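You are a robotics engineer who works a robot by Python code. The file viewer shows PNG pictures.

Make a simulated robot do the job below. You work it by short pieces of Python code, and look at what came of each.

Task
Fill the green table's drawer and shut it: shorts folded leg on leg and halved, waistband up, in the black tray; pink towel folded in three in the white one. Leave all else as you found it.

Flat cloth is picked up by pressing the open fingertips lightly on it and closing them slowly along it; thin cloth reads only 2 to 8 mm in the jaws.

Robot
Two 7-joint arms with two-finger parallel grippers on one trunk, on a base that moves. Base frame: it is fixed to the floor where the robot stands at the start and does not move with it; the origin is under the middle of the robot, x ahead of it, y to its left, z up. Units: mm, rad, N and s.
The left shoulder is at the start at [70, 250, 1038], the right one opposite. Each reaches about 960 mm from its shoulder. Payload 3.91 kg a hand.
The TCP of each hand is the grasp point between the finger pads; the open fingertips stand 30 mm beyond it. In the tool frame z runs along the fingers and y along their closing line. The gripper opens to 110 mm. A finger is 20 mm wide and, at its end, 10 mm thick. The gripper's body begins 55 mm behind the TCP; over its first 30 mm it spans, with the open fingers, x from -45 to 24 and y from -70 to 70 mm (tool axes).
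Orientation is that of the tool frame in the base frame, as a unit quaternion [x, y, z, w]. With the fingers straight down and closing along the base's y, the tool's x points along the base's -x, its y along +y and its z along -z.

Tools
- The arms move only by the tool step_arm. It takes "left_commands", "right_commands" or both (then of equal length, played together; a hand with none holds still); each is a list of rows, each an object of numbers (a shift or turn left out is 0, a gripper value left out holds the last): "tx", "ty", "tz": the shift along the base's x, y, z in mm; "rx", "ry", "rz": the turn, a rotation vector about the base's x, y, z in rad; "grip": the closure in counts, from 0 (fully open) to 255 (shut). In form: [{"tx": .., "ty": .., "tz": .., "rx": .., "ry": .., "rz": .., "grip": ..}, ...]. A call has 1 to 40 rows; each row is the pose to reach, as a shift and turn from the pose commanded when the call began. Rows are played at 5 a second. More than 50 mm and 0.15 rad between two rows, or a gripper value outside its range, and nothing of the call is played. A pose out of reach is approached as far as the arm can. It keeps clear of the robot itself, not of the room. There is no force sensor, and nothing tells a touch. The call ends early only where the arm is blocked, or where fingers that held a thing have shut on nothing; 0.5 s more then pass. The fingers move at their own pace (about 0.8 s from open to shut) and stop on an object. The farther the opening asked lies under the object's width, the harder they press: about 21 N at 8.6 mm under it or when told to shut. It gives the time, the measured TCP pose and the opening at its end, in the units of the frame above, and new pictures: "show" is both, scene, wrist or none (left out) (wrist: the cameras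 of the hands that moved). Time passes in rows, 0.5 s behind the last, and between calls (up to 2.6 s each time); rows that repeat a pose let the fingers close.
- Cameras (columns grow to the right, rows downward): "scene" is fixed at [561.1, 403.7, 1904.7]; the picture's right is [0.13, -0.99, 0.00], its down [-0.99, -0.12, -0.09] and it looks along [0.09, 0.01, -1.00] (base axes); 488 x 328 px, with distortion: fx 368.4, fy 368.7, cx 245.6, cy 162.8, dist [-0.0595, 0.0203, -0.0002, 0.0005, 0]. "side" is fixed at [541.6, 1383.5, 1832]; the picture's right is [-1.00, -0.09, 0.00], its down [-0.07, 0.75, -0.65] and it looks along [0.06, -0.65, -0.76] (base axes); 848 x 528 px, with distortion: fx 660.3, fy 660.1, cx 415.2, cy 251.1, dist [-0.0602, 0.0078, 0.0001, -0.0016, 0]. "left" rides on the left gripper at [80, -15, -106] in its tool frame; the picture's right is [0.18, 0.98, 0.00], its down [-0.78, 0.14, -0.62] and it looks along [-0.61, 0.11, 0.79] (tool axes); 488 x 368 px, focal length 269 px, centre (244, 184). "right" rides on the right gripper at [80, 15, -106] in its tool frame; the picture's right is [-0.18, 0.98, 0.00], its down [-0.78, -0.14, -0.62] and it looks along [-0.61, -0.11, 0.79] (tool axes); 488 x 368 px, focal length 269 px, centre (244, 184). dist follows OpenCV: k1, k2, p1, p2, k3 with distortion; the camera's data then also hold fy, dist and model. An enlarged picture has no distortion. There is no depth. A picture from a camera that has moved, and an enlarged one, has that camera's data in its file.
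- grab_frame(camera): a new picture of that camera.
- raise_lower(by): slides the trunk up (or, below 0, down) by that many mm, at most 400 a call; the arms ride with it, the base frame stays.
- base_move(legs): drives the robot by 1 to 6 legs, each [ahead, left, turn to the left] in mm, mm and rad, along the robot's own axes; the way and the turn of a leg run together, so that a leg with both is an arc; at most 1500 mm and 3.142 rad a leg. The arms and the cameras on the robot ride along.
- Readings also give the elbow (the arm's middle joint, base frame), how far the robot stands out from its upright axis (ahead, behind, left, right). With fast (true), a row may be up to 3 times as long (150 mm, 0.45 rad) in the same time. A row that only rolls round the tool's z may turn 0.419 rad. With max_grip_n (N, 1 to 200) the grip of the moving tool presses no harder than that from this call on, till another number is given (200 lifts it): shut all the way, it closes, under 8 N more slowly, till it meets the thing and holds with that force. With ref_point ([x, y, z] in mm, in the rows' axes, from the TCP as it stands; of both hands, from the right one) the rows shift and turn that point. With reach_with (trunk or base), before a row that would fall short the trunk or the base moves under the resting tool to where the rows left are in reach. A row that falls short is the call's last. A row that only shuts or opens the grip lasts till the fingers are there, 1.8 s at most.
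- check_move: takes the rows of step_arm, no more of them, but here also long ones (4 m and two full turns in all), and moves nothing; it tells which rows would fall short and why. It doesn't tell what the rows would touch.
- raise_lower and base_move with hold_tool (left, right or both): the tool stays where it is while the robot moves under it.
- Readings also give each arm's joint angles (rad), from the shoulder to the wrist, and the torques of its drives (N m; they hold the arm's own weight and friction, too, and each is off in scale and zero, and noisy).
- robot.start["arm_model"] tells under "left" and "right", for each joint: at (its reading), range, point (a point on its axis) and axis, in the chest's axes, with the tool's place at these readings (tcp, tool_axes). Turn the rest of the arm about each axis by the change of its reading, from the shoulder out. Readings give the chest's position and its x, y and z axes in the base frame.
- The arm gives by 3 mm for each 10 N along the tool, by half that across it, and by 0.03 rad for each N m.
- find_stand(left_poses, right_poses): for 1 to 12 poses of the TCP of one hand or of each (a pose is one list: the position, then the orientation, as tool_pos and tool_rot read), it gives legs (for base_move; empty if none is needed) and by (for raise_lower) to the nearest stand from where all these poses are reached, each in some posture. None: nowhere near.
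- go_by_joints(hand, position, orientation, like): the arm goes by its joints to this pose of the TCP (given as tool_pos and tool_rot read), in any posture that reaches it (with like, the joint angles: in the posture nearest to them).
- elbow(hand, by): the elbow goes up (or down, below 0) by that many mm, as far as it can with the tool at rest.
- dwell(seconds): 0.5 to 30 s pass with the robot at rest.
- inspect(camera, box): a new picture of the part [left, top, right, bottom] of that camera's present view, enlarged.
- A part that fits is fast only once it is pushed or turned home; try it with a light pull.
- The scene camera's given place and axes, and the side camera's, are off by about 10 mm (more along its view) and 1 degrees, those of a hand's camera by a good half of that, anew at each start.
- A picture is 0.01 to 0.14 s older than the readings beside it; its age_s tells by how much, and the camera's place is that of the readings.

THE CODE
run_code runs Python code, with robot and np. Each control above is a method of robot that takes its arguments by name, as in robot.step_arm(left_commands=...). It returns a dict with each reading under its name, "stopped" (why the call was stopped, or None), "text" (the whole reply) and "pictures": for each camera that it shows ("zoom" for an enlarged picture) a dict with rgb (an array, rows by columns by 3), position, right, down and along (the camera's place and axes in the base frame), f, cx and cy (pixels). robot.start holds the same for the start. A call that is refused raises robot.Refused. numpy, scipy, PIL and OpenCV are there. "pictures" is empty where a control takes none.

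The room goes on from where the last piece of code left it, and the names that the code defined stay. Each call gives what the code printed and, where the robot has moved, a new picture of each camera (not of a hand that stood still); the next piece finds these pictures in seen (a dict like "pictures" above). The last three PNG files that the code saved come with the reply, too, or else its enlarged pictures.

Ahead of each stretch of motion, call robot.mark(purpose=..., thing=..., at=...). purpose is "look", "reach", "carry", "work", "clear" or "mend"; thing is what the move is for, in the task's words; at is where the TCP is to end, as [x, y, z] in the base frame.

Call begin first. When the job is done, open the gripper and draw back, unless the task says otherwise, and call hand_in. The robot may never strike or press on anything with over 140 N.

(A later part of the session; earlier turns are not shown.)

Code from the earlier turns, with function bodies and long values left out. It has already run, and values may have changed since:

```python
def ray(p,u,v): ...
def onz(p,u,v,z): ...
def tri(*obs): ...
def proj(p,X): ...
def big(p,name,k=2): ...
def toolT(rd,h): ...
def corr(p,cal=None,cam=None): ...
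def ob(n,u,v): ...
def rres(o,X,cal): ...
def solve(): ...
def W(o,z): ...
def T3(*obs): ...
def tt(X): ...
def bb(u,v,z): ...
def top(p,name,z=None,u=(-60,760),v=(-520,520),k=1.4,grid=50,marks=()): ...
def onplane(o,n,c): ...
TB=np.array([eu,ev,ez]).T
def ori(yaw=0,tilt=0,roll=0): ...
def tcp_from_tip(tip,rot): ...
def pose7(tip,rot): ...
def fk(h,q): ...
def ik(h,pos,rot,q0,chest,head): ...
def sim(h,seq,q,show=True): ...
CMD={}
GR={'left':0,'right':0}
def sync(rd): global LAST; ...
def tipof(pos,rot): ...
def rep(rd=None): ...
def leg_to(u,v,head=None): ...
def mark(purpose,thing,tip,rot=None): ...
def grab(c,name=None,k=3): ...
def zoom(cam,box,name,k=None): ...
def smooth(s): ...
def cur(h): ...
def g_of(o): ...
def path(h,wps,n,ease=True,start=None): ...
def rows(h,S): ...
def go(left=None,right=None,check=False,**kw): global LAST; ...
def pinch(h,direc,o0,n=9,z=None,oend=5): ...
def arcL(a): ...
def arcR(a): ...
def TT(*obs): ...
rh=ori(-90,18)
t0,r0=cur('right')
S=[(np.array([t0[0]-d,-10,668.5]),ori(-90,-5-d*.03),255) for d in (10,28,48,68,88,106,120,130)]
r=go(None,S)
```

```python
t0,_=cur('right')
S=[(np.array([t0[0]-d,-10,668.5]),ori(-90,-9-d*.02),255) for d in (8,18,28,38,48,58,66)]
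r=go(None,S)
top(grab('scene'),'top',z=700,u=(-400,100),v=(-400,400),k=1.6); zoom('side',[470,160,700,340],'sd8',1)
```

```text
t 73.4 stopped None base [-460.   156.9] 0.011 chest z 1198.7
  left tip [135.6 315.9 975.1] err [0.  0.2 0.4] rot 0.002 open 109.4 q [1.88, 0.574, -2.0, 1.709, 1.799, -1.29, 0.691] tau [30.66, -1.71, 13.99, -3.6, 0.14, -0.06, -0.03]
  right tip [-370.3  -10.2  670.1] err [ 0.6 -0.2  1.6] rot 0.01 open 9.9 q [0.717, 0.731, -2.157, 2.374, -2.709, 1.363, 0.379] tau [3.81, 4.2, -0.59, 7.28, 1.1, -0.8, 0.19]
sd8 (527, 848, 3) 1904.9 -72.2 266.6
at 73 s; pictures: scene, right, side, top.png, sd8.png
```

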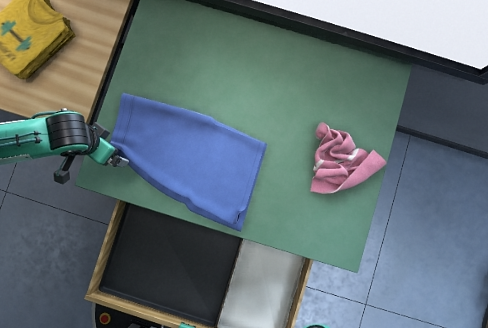

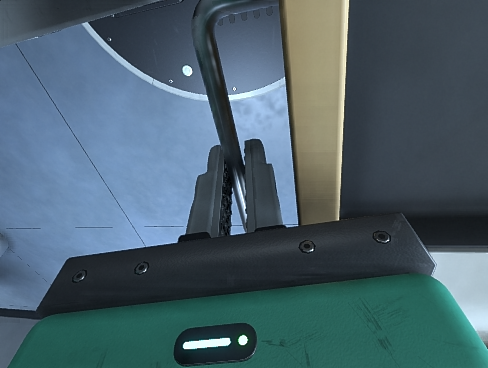

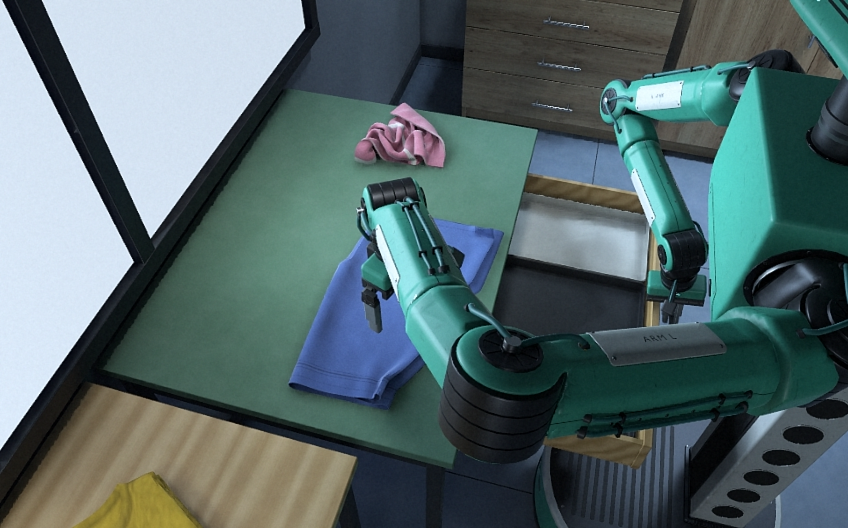

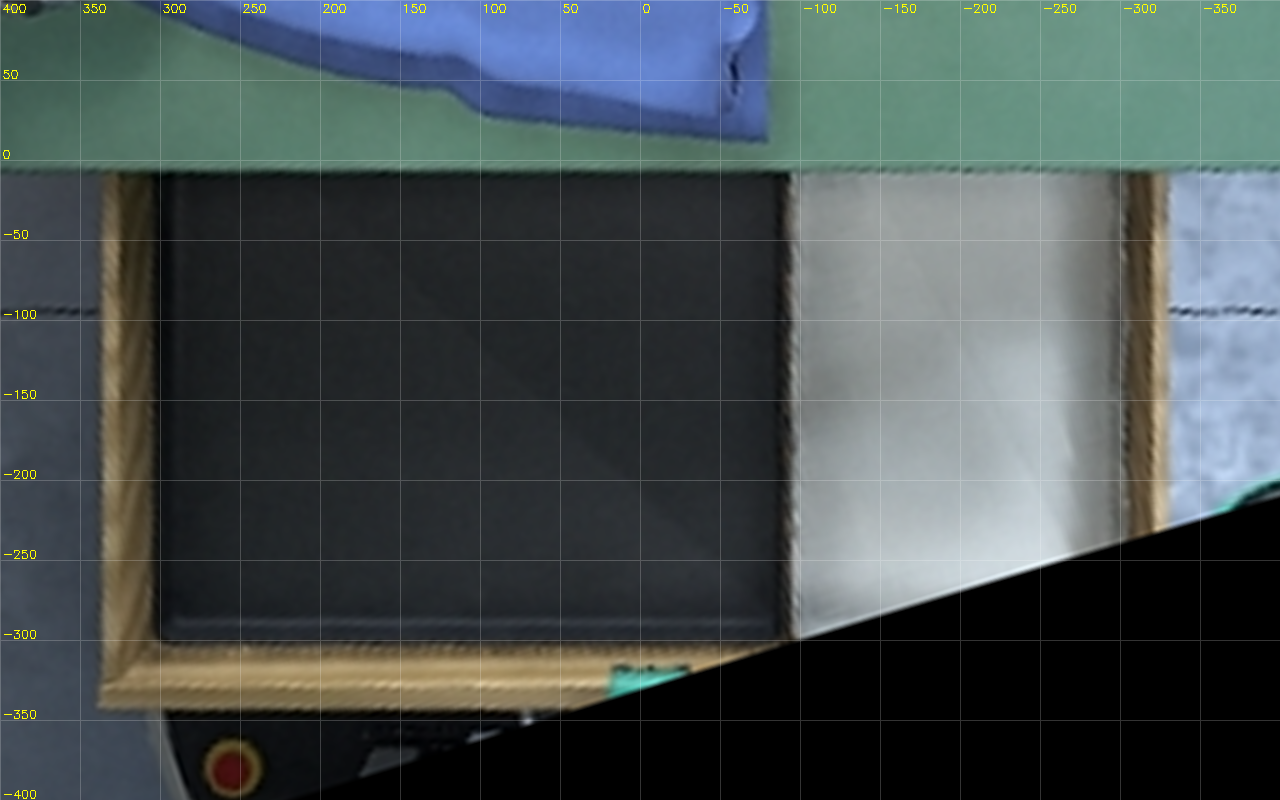

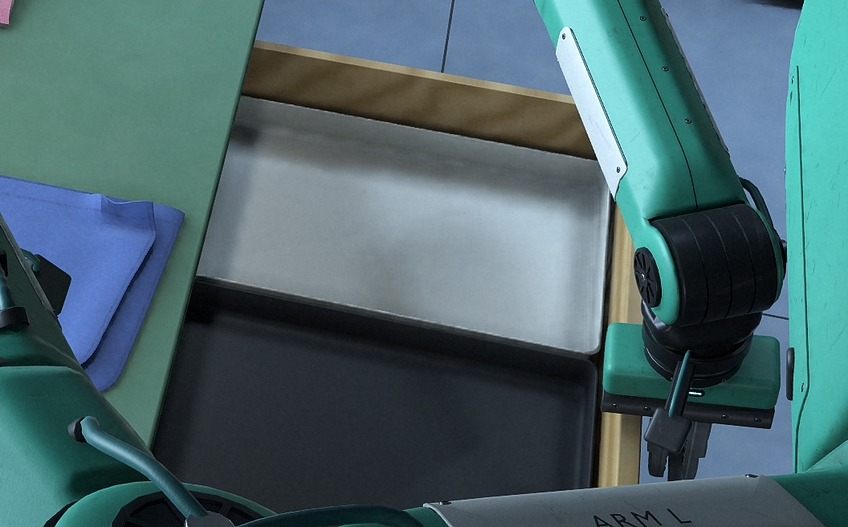

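```python
t0,_=cur('right')
S=[(np.array([t0[0]-d,-10,668.5]),ori(-90,-10.5-d*.04),255) for d in (7,15,23,31,38,44)]
c=go(None,S,check=True)
if 'every row' in c['text']: r=go(None,S)
top(grab('scene'),'top',z=700,u=(-400,100),v=(-400,400),k=1.6); zoom('side',[470,160,700,340],'sd8',2)
```

```text
right n 6 max step 7.8 0.008
every row is in reach
t 75.0 stopped None base [-460.   156.9] 0.011 chest z 1197.6
  left tip [135.7 315.6 975. ] err [ 0.2 -0.1  0.3] rot 0.002 open 109.4 q [1.881, 0.574, -1.998, 1.707, 1.801, -1.292, 0.689] tau [31.39, -0.81, 13.93, -3.05, 0.14, -0.13, 0.06]
  right tip [-413.9  -10.4  670.3] err [ 1.  -0.4  1.8] rot 0.006 open 9.9 q [0.644, 0.712, -2.199, 2.384, -2.772, 1.388, 0.431] tau [2.83, 3.05, -0.07, 6.41, 0.57, -1.1, 0.11]
sd8 (527, 848, 3) 1904.9 -72.2 266.6
at 75 s; pictures: scene, right, side, top.png, sd8.png
```

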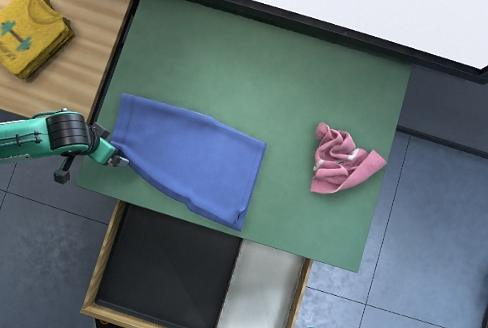

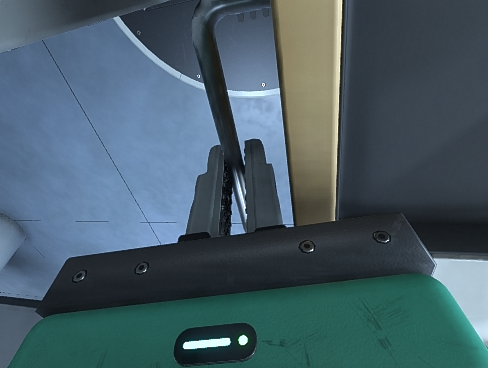

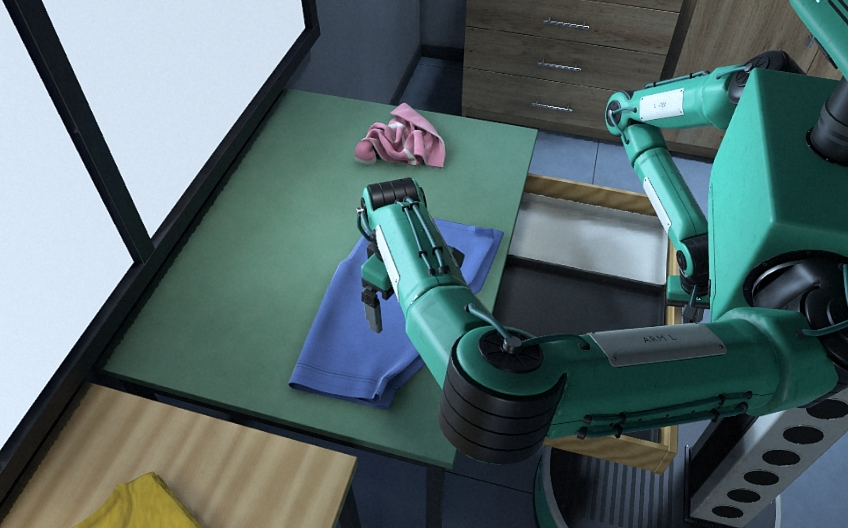

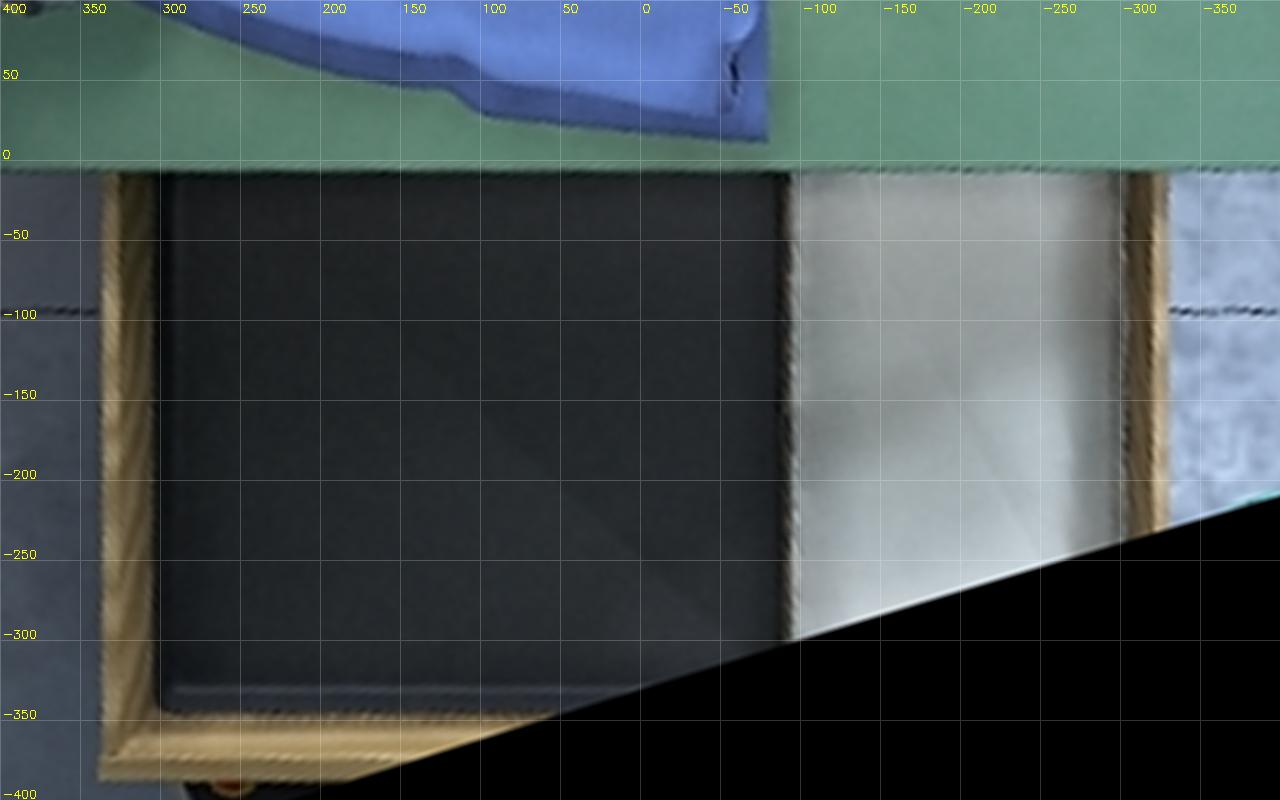

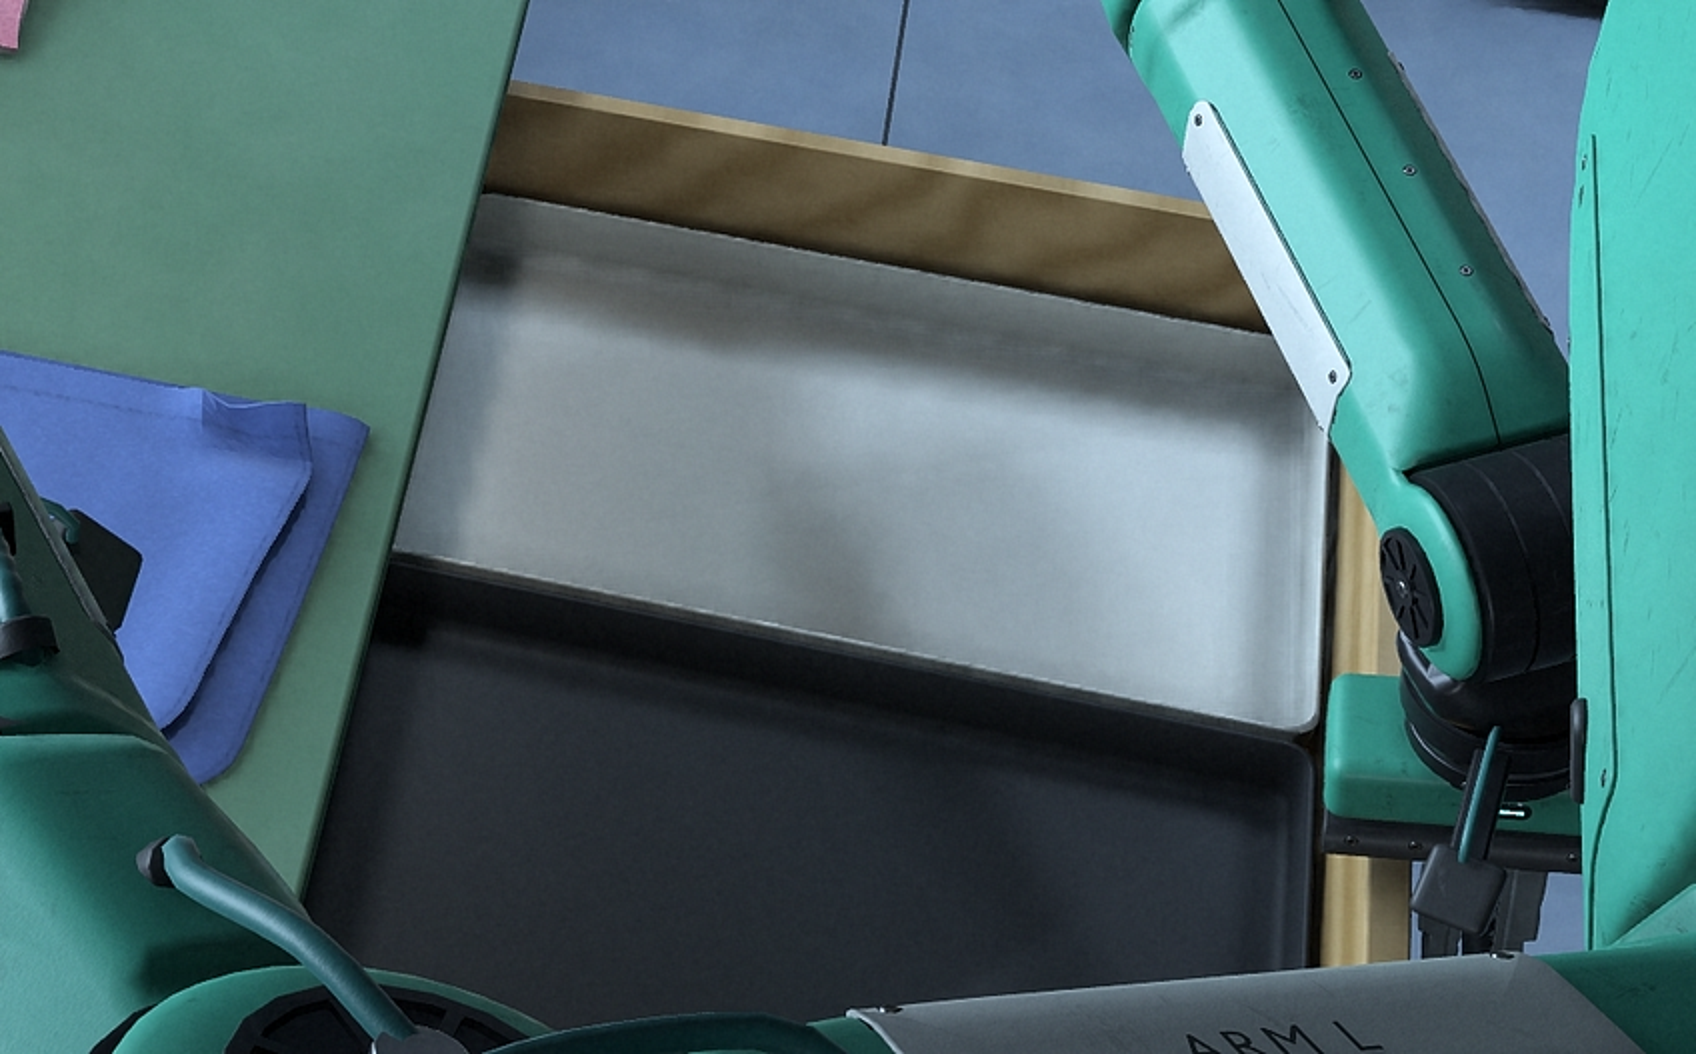

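```python
zoom('scene',[75,190,330,328],'sc8',3); zoom('side',[530,400,700,490],'sd9',1)
top(grab('scene'),'top',z=765,u=(-20,380),v=(-120,460),k=2.2);
```

```text
sc8 (327, 488, 3) 690.7 327.4 4.2
sd9 (527, 848, 3) 3189.3 -558.0 -687.5
at 75 s; pictures: sc8.png, sd9.png, top.png
```

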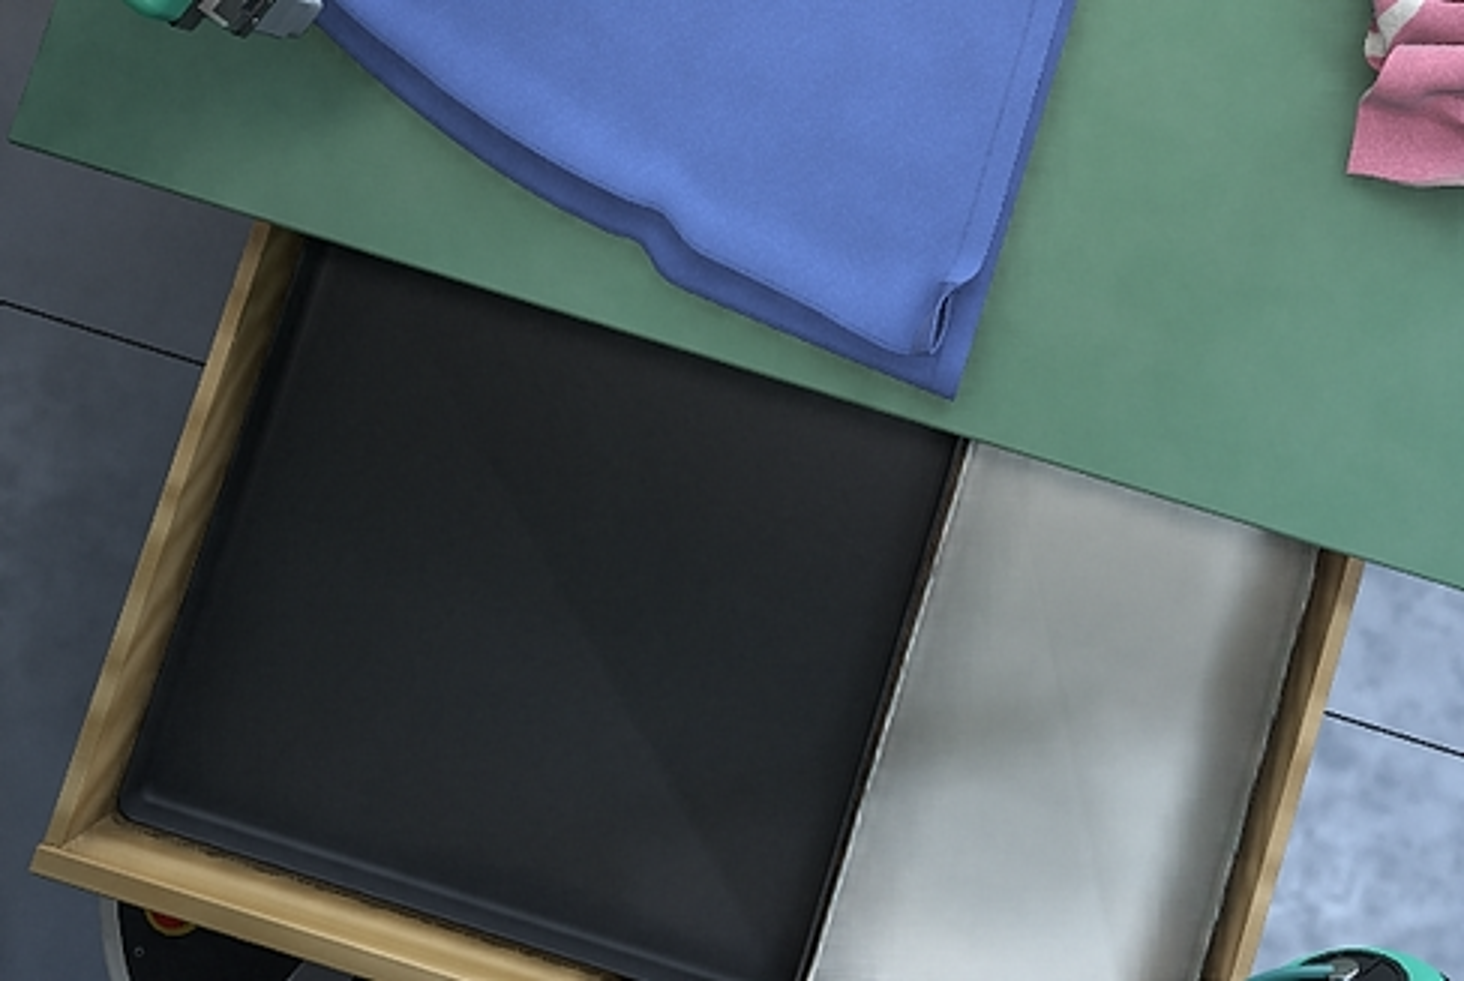

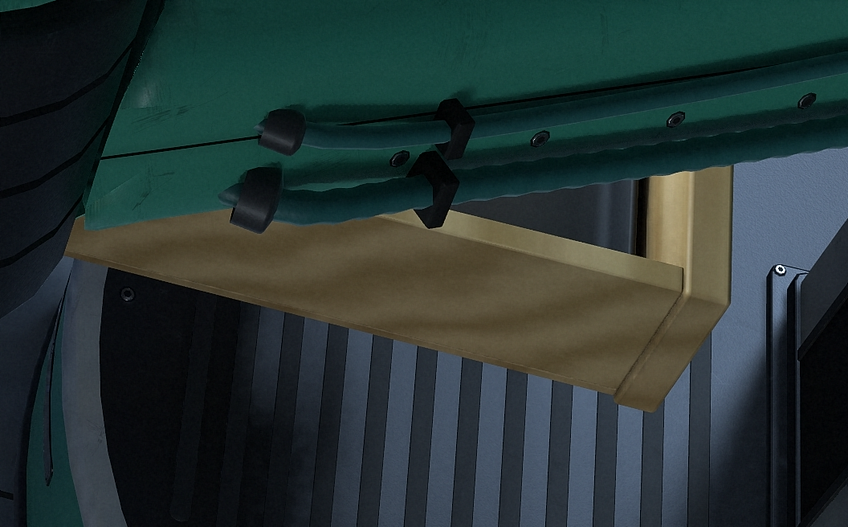

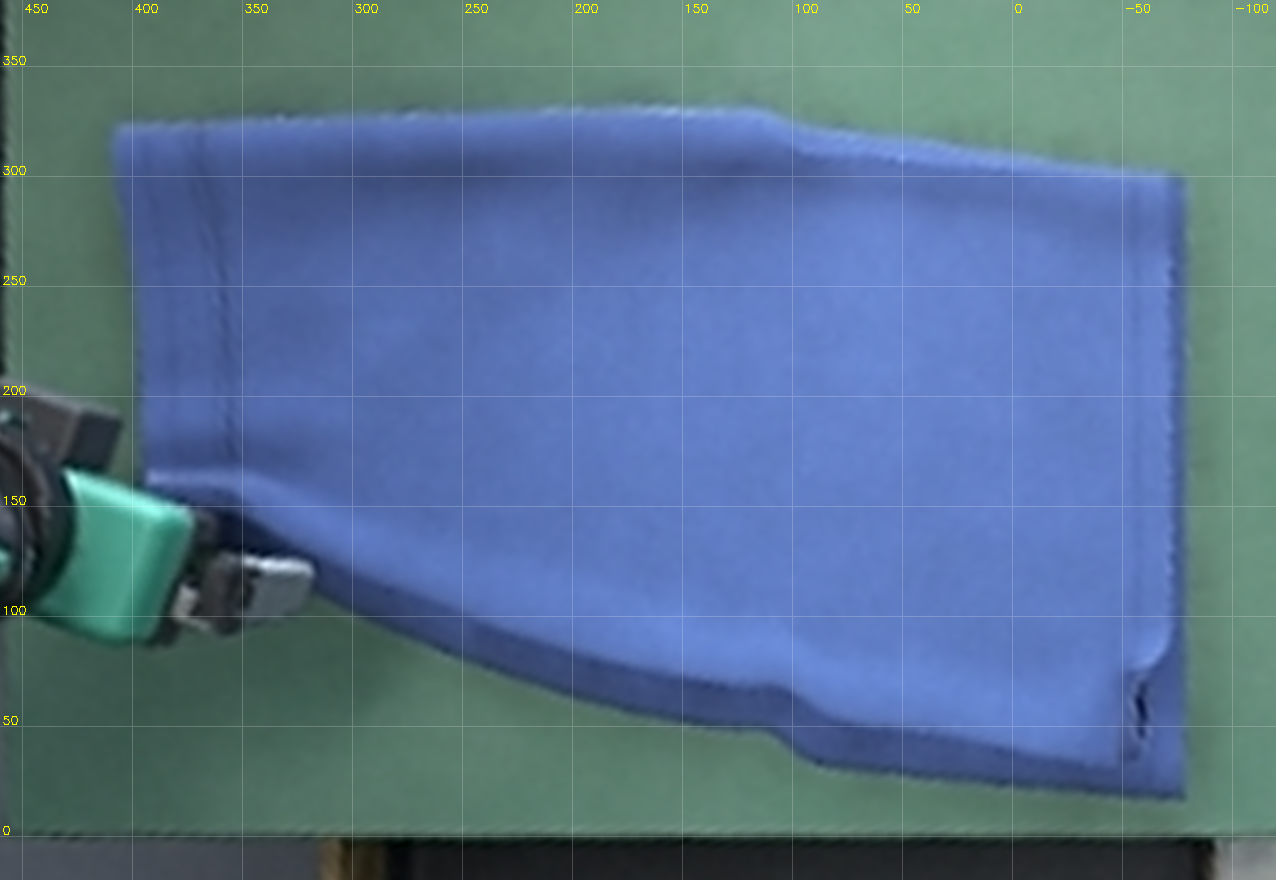

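```python
print('drawer front corner',TT(ob('sc8',30,872),ob('sd9',729,303)),'side wall top',TT(ob('sc8',48,843),ob('sd9',683,291)))
t0,r0=cur('right'); ax=TB.T@r0.apply([0,0,1.])
SR=[(t0,r0,g_of(30))]
SR+=path('right',[(t0-ax*35,r0),(t0-ax*75,r0),((-330,-10,765),ori(-75,-8),45),((-120,40,815),ori(-35,4),60),((60,140,815),ori(-5,11),62),((98,161,790),ori(0,12),62)],25,start=SR[-1])
SL=[(*cur('left'),GR['left'])]*8
SL+=path('left',[((270,205,870),ori(-5,10),70),((305,164,798),ori(0,12),62)],16)
c=go(SL,SR,check=True)
```

```text
drawer front corner (array([-375.4,  327.5,  729.3]), [0.2, 0.2]) side wall top (array([-360.4,  324.8,  724.5]), [0.1, 0.1])
left n 26 max step 22.2 0.035
right n 26 max step 31.4 0.103
right hand would fall short: row 5, 6, 7, 8, 9, 10, 11, 12, 13, 14 (row 5: joint 4 at its end (1 is at the shoulder); short by 20.0 mm and 0.0 rad; another posture of the arm reaches the last pose; with reach_with the robot looks for a place from which the rows are in reach)
at 75 s; pictures: scene, side
```

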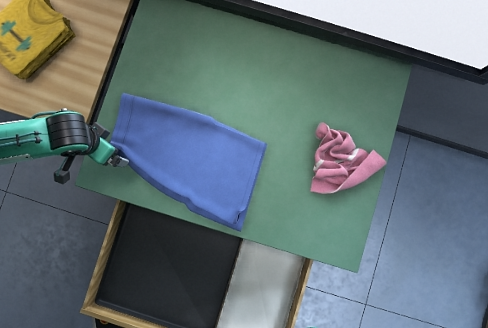

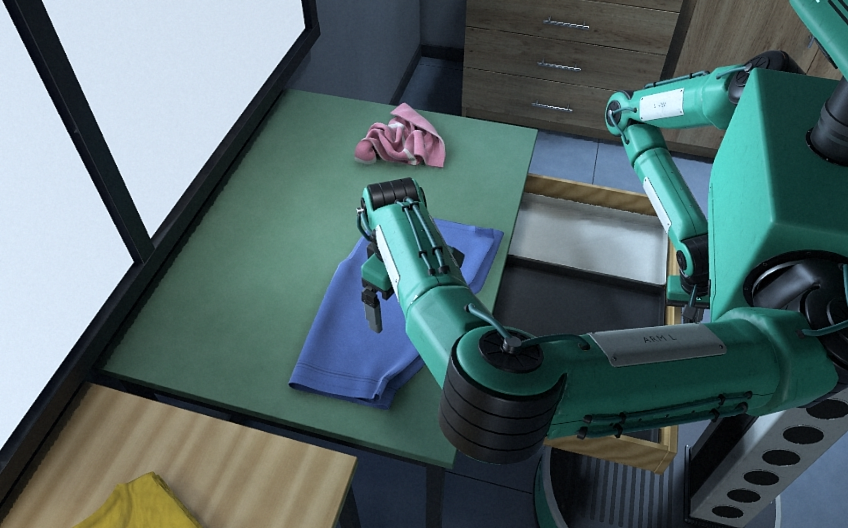

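```python
SR=[(t0,r0,g_of(30))]
SR+=path('right',[(t0-ax*30,r0),((-400,-10,741),ori(-88,-27)),((-330,-5,748),ori(-75,-27),45),((-150,35,785),ori(-42,-12),60),((40,130,818),ori(-8,8),62),((98,161,790),ori(0,12),62)],25,start=SR[-1])
c=go(SL,SR,check=True)
print(np.array([s[0] for s in SR]))
```

```text
left n 26 max step 22.2 0.035
right n 26 max step 32.7 0.109
every row is in reach
[[-414.9  -10.   668.5]
 [-411.5  -10.   683.8]
 [-408.2  -10.   699.2]
 [-406.   -10.   714.5]
 [-404.1  -10.   729.6]
 [-400.8  -10.   740.1]
 [-386.2   -9.3  743.8]
 [-353.6   -7.   746. ]
 [-321.5   -4.1  749.2]
 [-291.9    0.1  754.1]
 [-261.5    5.6  760.3]
 [-230.8   12.5  767.2]
 [-200.1   20.4  774.3]
 [-169.7   29.   781.1]
 [-139.9   38.3  787. ]
 [-110.8   49.7  793.2]
 [ -82.6   62.9  799.6]
 [ -55.5   77.   805.6]
 [ -29.7   91.3  810.7]
 [  -5.4  105.1  814.6]
 [  17.2  117.7  817.1]
 [  37.8  128.9  818. ]
 [  56.4  138.6  814.9]
 [  72.6  147.3  806.9]
 [  86.5  154.8  797.8]
 [  98.   161.   790. ]]
at 75 s; pictures: scene, side
```

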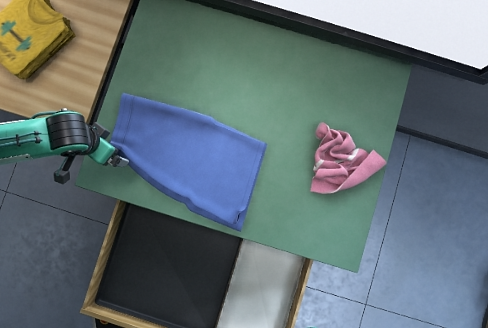

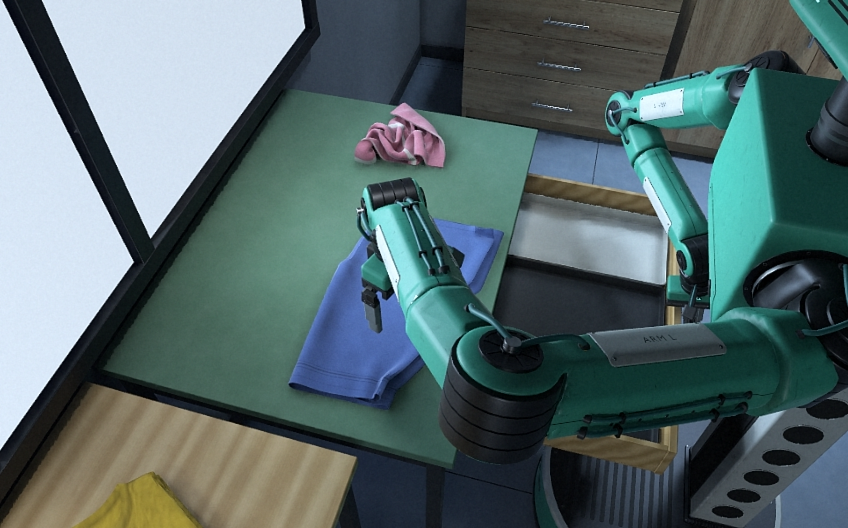

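```python
bar=t0-ax*16
def about_bar(t,up=0):
    rr=ori(-90,t); a=TB.T@rr.apply([0,0,1.]); return bar+a*(16-up),rr
SR=[(*about_bar(-8),g_of(18)),(*about_bar(-8,8),g_of(18)),(*about_bar(-8,24),g_of(18))]
SR+=path('right',[((-418,-8,718),ori(-90,-16)),((-412,-4,748),ori(-88,-28)),((-340,5,754),ori(-77,-28),35),((-150,40,787),ori(-42,-12),58),((40,130,820),ori(-8,8),62),((98,161,792),ori(0,12),62)],25,start=SR[-1])
SL=[(*cur('left'),GR['left'])]*11
SL+=path('left',[((270,205,870),ori(-5,10),70),((305,164,800),ori(0,12),62)],15)
c=go(SL,SR,check=True)
if 'every row' in c['text']:
    mark('clear','drawer handle',SR[7][0],SR[7][1])
    mark('reach','shorts, on the halving line',(98,161,760),ori(0,12))
    r=go(SL,SR)
```

```text
left n 28 max step 23.5 0.038
right n 28 max step 34.0 0.111
every row is in reach
t 81.5 stopped None base [-460.   156.9] 0.011 chest z 1198.2
  left tip [305.1 164.2 800.2] err [0.1 0.2 0.2] rot 0.005 open 63.0 q [1.487, 0.012, -2.021, 0.855, 1.63, -1.033, 0.883] tau [36.59, 0.01, 9.7, -2.87, 0.0, 0.09, 0.06]
  right tip [ 97.  160.7 790.2] err [-1.  -0.3 -1.8] rot 0.009 open 60.9 q [1.497, 0.258, -1.986, 1.689, -1.932, 1.14, -1.553] tau [22.5, -0.16, 8.05, 0.47, -0.2, 0.2, -0.05]
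at 82 s; pictures: scene, right, left, side
```

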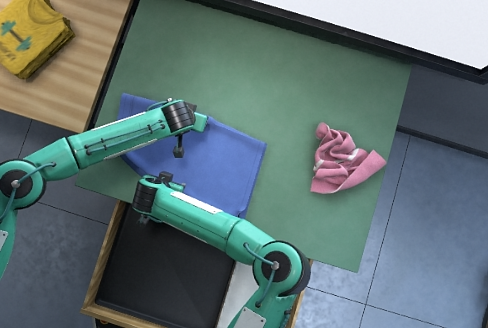

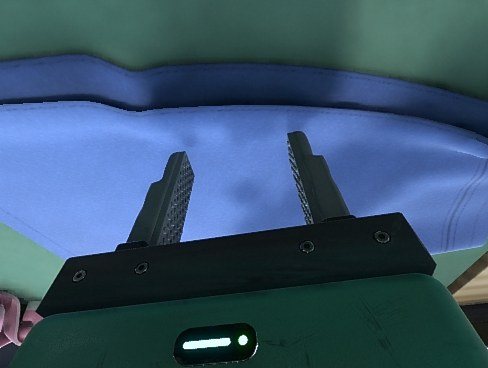

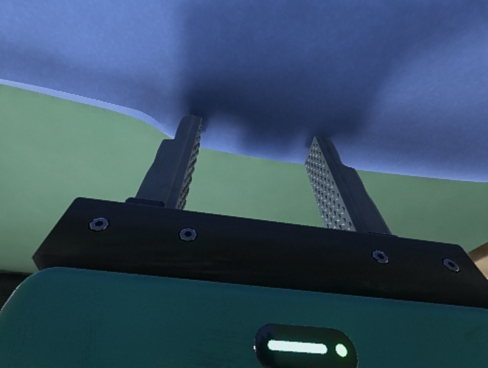

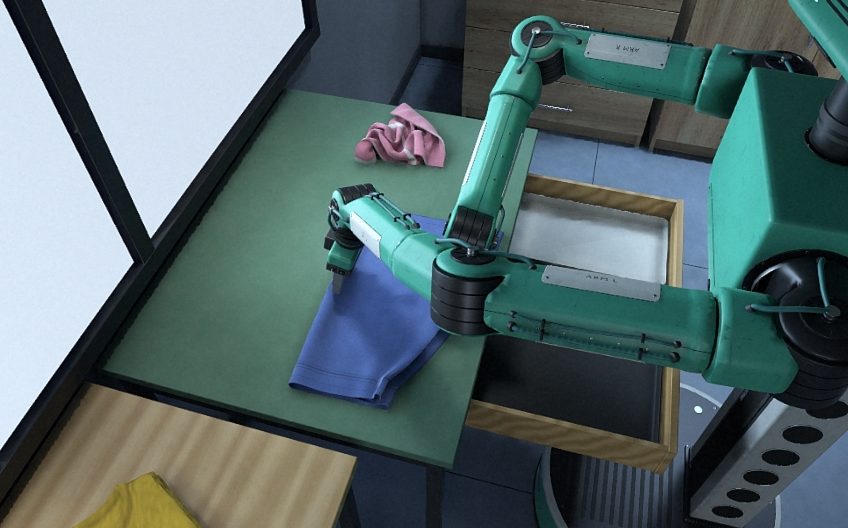

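```python
rt=ori(0,12)
r=go(path('left',[((306,166,763),rt)],5),path('right',[((101,162,758.5),rt)],5))
```

```text
t 83.1 stopped None base [-460.   156.9] 0.011 chest z 1197.8
  left tip [306.1 166.2 767.9] err [0.1 0.2 4.9] rot 0.01 open 62.2 q [1.429, -0.016, -2.04, 0.775, 1.635, -0.993, 0.846] tau [29.64, -0.68, 5.59, -2.01, 0.28, -0.18, -0.02]
  right tip [ 99.  162.1 763.1] err [-2.   0.1  4.6] rot 0.01 open 61.1 q [1.454, 0.237, -2.005, 1.635, -1.962, 1.112, -1.562] tau [16.15, -1.29, 3.91, -0.64, 0.08, -0.21, -0.1]
at 83 s; pictures: scene, right, left, side
```

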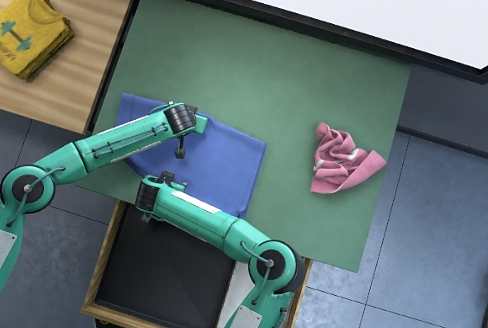

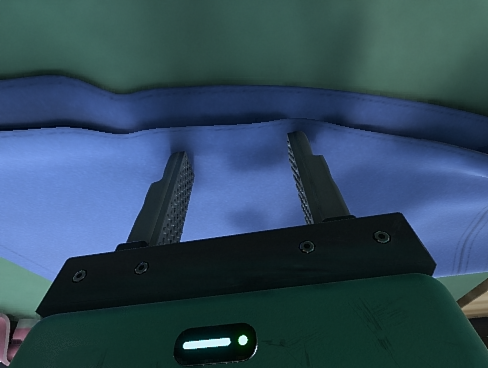

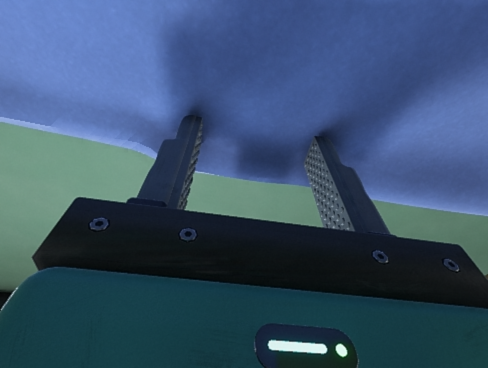

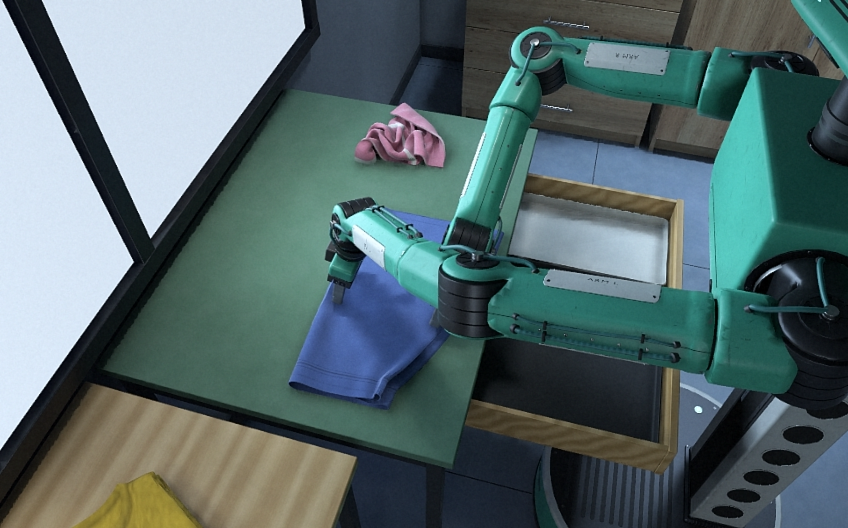

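```python
def closing(h,os_): t,rr=cur(h); return [(t,rr,g_of(o) if o>0 else 255) for o in os_]
r=go(closing('left',[57,52,47,42,37]),closing('right',[57,52,47,42,37]))
zoom('right',[120,40,360,220],'r3',2); zoom('side',[270,200,520,420],'sd4',1)
```

```text
t 85.3 stopped None base [-460.   156.9] 0.011 chest z 1197.6
  left tip [306.1 165.9 768.1] err [ 0.1 -0.1  5.1] rot 0.008 open 37.8 q [1.431, -0.014, -2.039, 0.778, 1.635, -0.991, 0.845] tau [30.83, -0.24, 6.53, -2.31, 0.21, -0.05, 0.0]
  right tip [ 99.6 163.1 763.6] err [-1.4  1.1  5.1] rot 0.008 open 37.8 q [1.454, 0.237, -2.005, 1.637, -1.967, 1.112, -1.559] tau [15.59, 0.45, 3.01, -0.23, 0.3, 0.17, -0.07]
r3 (368, 488, 3) 547.4 252.1 293.8
sd4 (527, 848, 3) 1572.4 472.0 122.0
at 85 s; pictures: scene, right, left, side, r3.png, sd4.png
```

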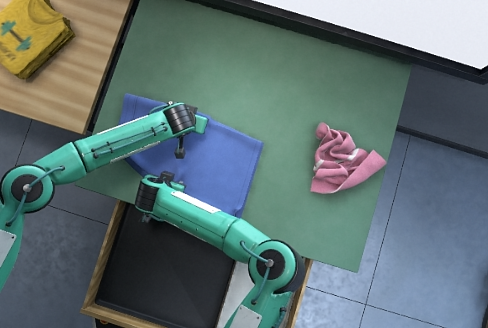

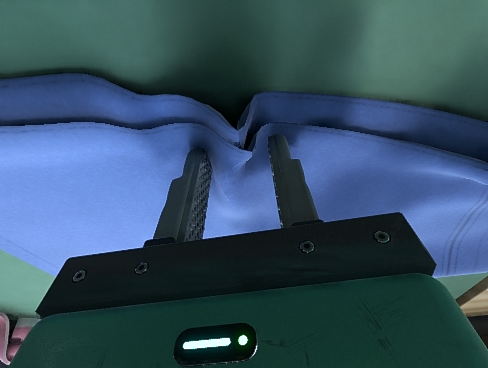

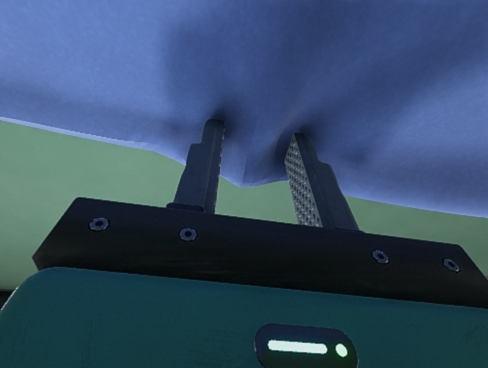

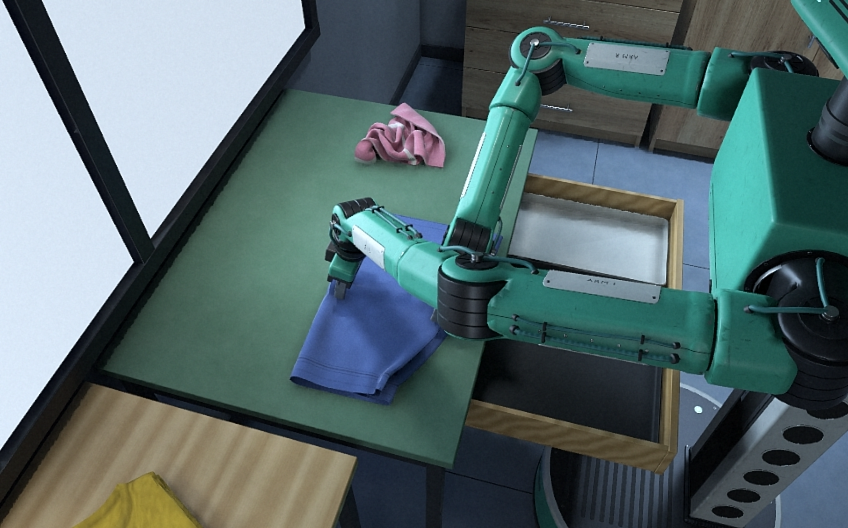

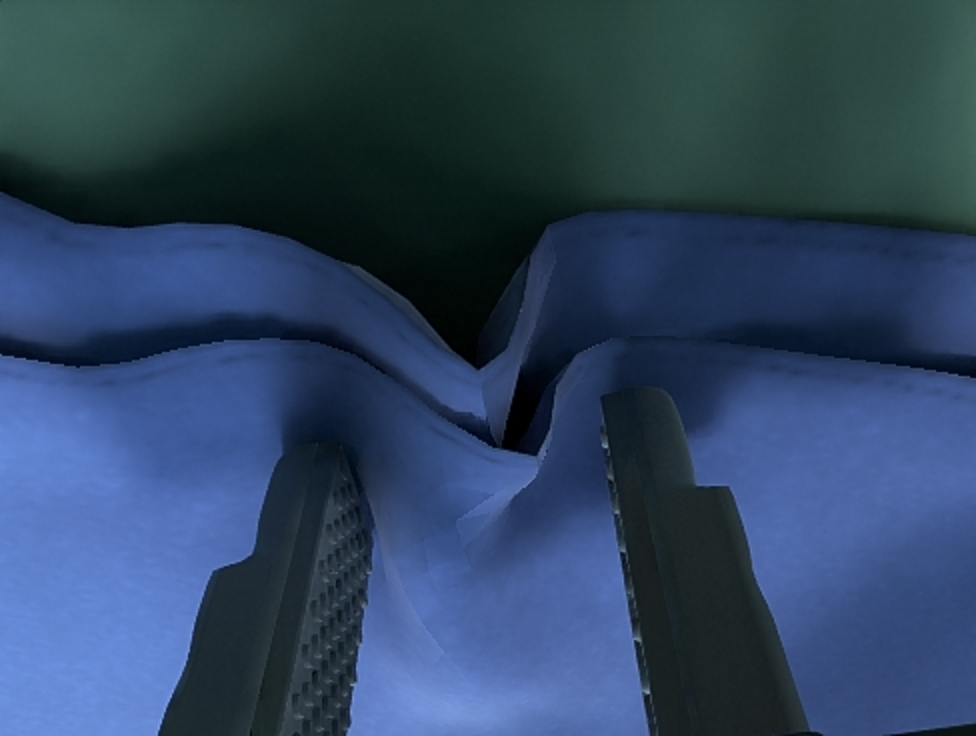

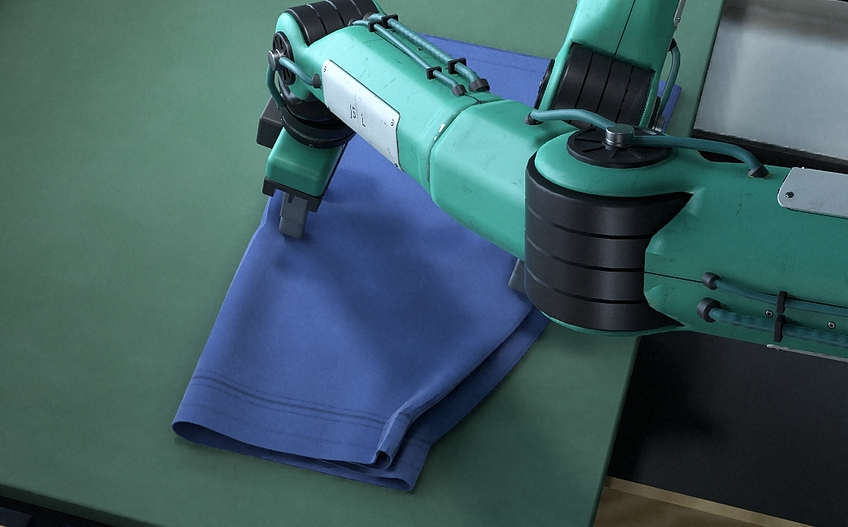

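```python
r=go(closing('left',[32,27,22,17,0]),closing('right',[32,27,22,17,0]))
zoom('right',[120,40,360,220],'r3',2); zoom('left',[140,40,380,220],'l3',2)
```

```text
t 87.7 stopped None base [-460.   156.9] 0.011 chest z 1197.6
  left tip [305.5 165.3 768.6] err [-0.5 -0.7  5.6] rot 0.012 open 8.2 q [1.429, -0.012, -2.033, 0.78, 1.634, -0.995, 0.84] tau [29.81, 1.73, 4.83, -3.33, -0.04, -0.03, 0.1]
  right tip [100.3 162.2 763.7] err [-0.7  0.2  5.2] rot 0.012 open 8.6 q [1.454, 0.237, -2.007, 1.637, -1.972, 1.114, -1.555] tau [14.37, -1.71, 3.45, 1.43, 0.68, -0.17, -0.06]
r3 (368, 488, 3) 547.4 252.1 293.8
l3 (368, 488, 3) 547.4 211.5 293.8
at 88 s; pictures: scene, right, left, side, r3.png, l3.png
```

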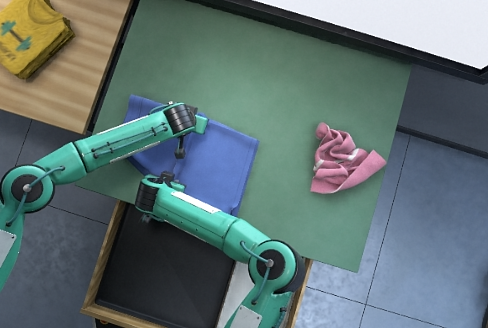

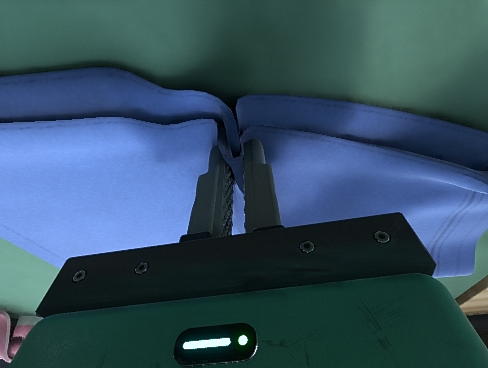

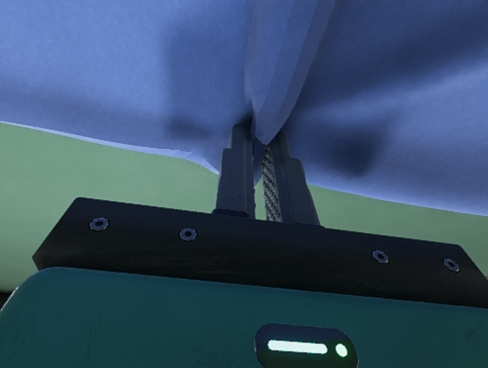

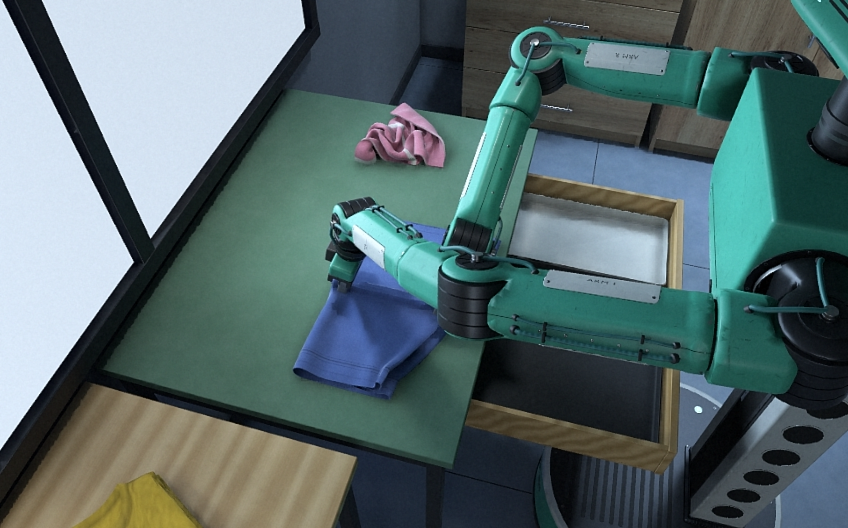

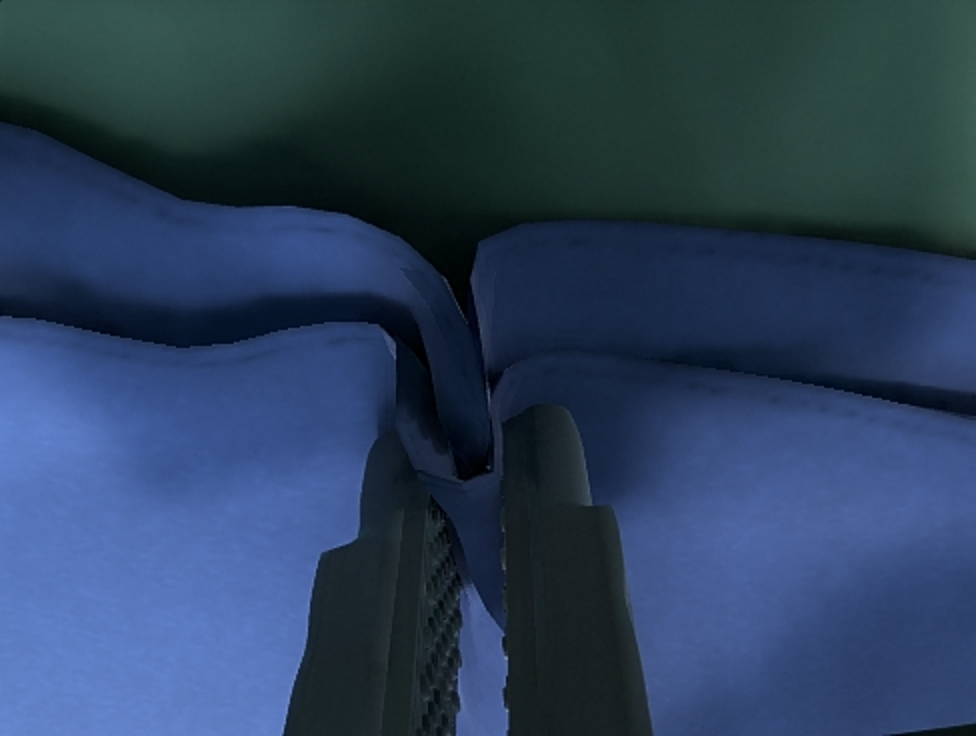

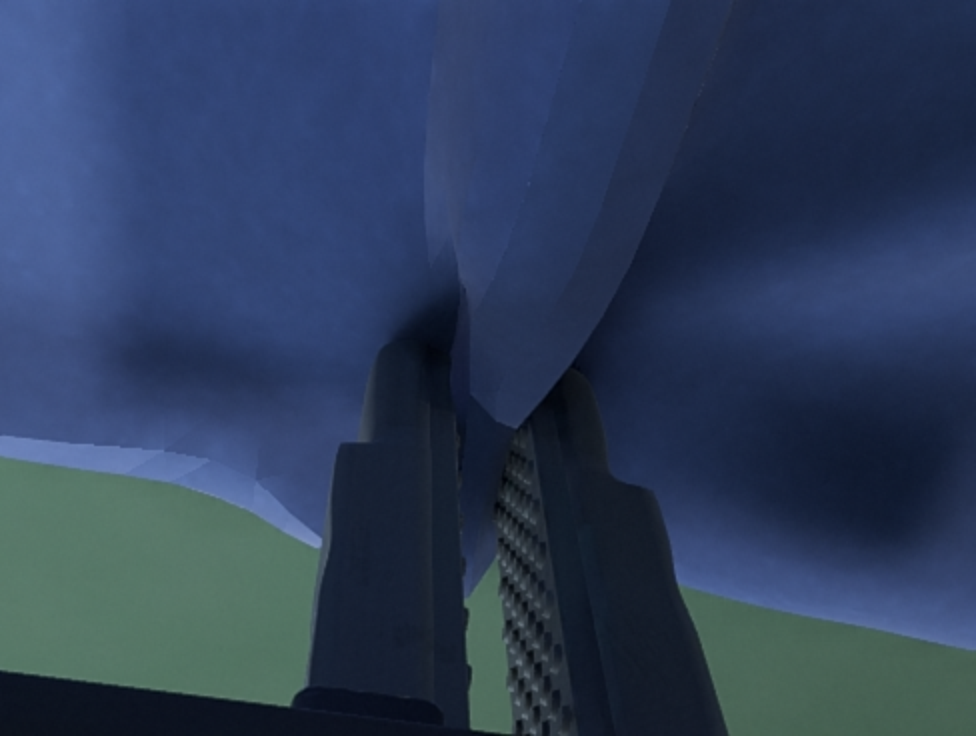

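```python
mark('work','shorts, halve by lifting the middle',(98,162,1000),rt)
SL=path('left',[((306,166,1003),rt)],16); SR=path('right',[((100,162,998),rt)],16)
c=go(SL,SR,check=True)
if 'every row' in c['text']: r=go(SL,SR)
zoom('side',[270,130,560,400],'sd4',2)
```

```text
left n 16 max step 18.7 0
right n 16 max step 18.7 0
every row is in reach
t 91.4 stopped None base [-460.   156.9] 0.011 chest z 1198.3
  left tip [ 305.2  166.8 1003.3] err [-0.8  0.8  0.3] rot 0.005 open 7.6 q [1.787, 0.087, -1.937, 1.011, 1.778, -1.258, 0.878] tau [38.22, 2.16, 11.56, -6.54, -0.31, 0.45, -0.05]
  right tip [ 99.  161.6 996.4] err [-1.  -0.4 -1.6] rot 0.01 open 8.2 q [1.791, 0.325, -1.784, 1.812, -1.62, 1.368, -1.634] tau [22.15, -0.5, 9.21, -1.43, 0.46, 0.32, -0.11]
sd4 (527, 848, 3) 1279.8 423.9 236.0
at 91 s; pictures: scene, right, left, side, sd4.png
```

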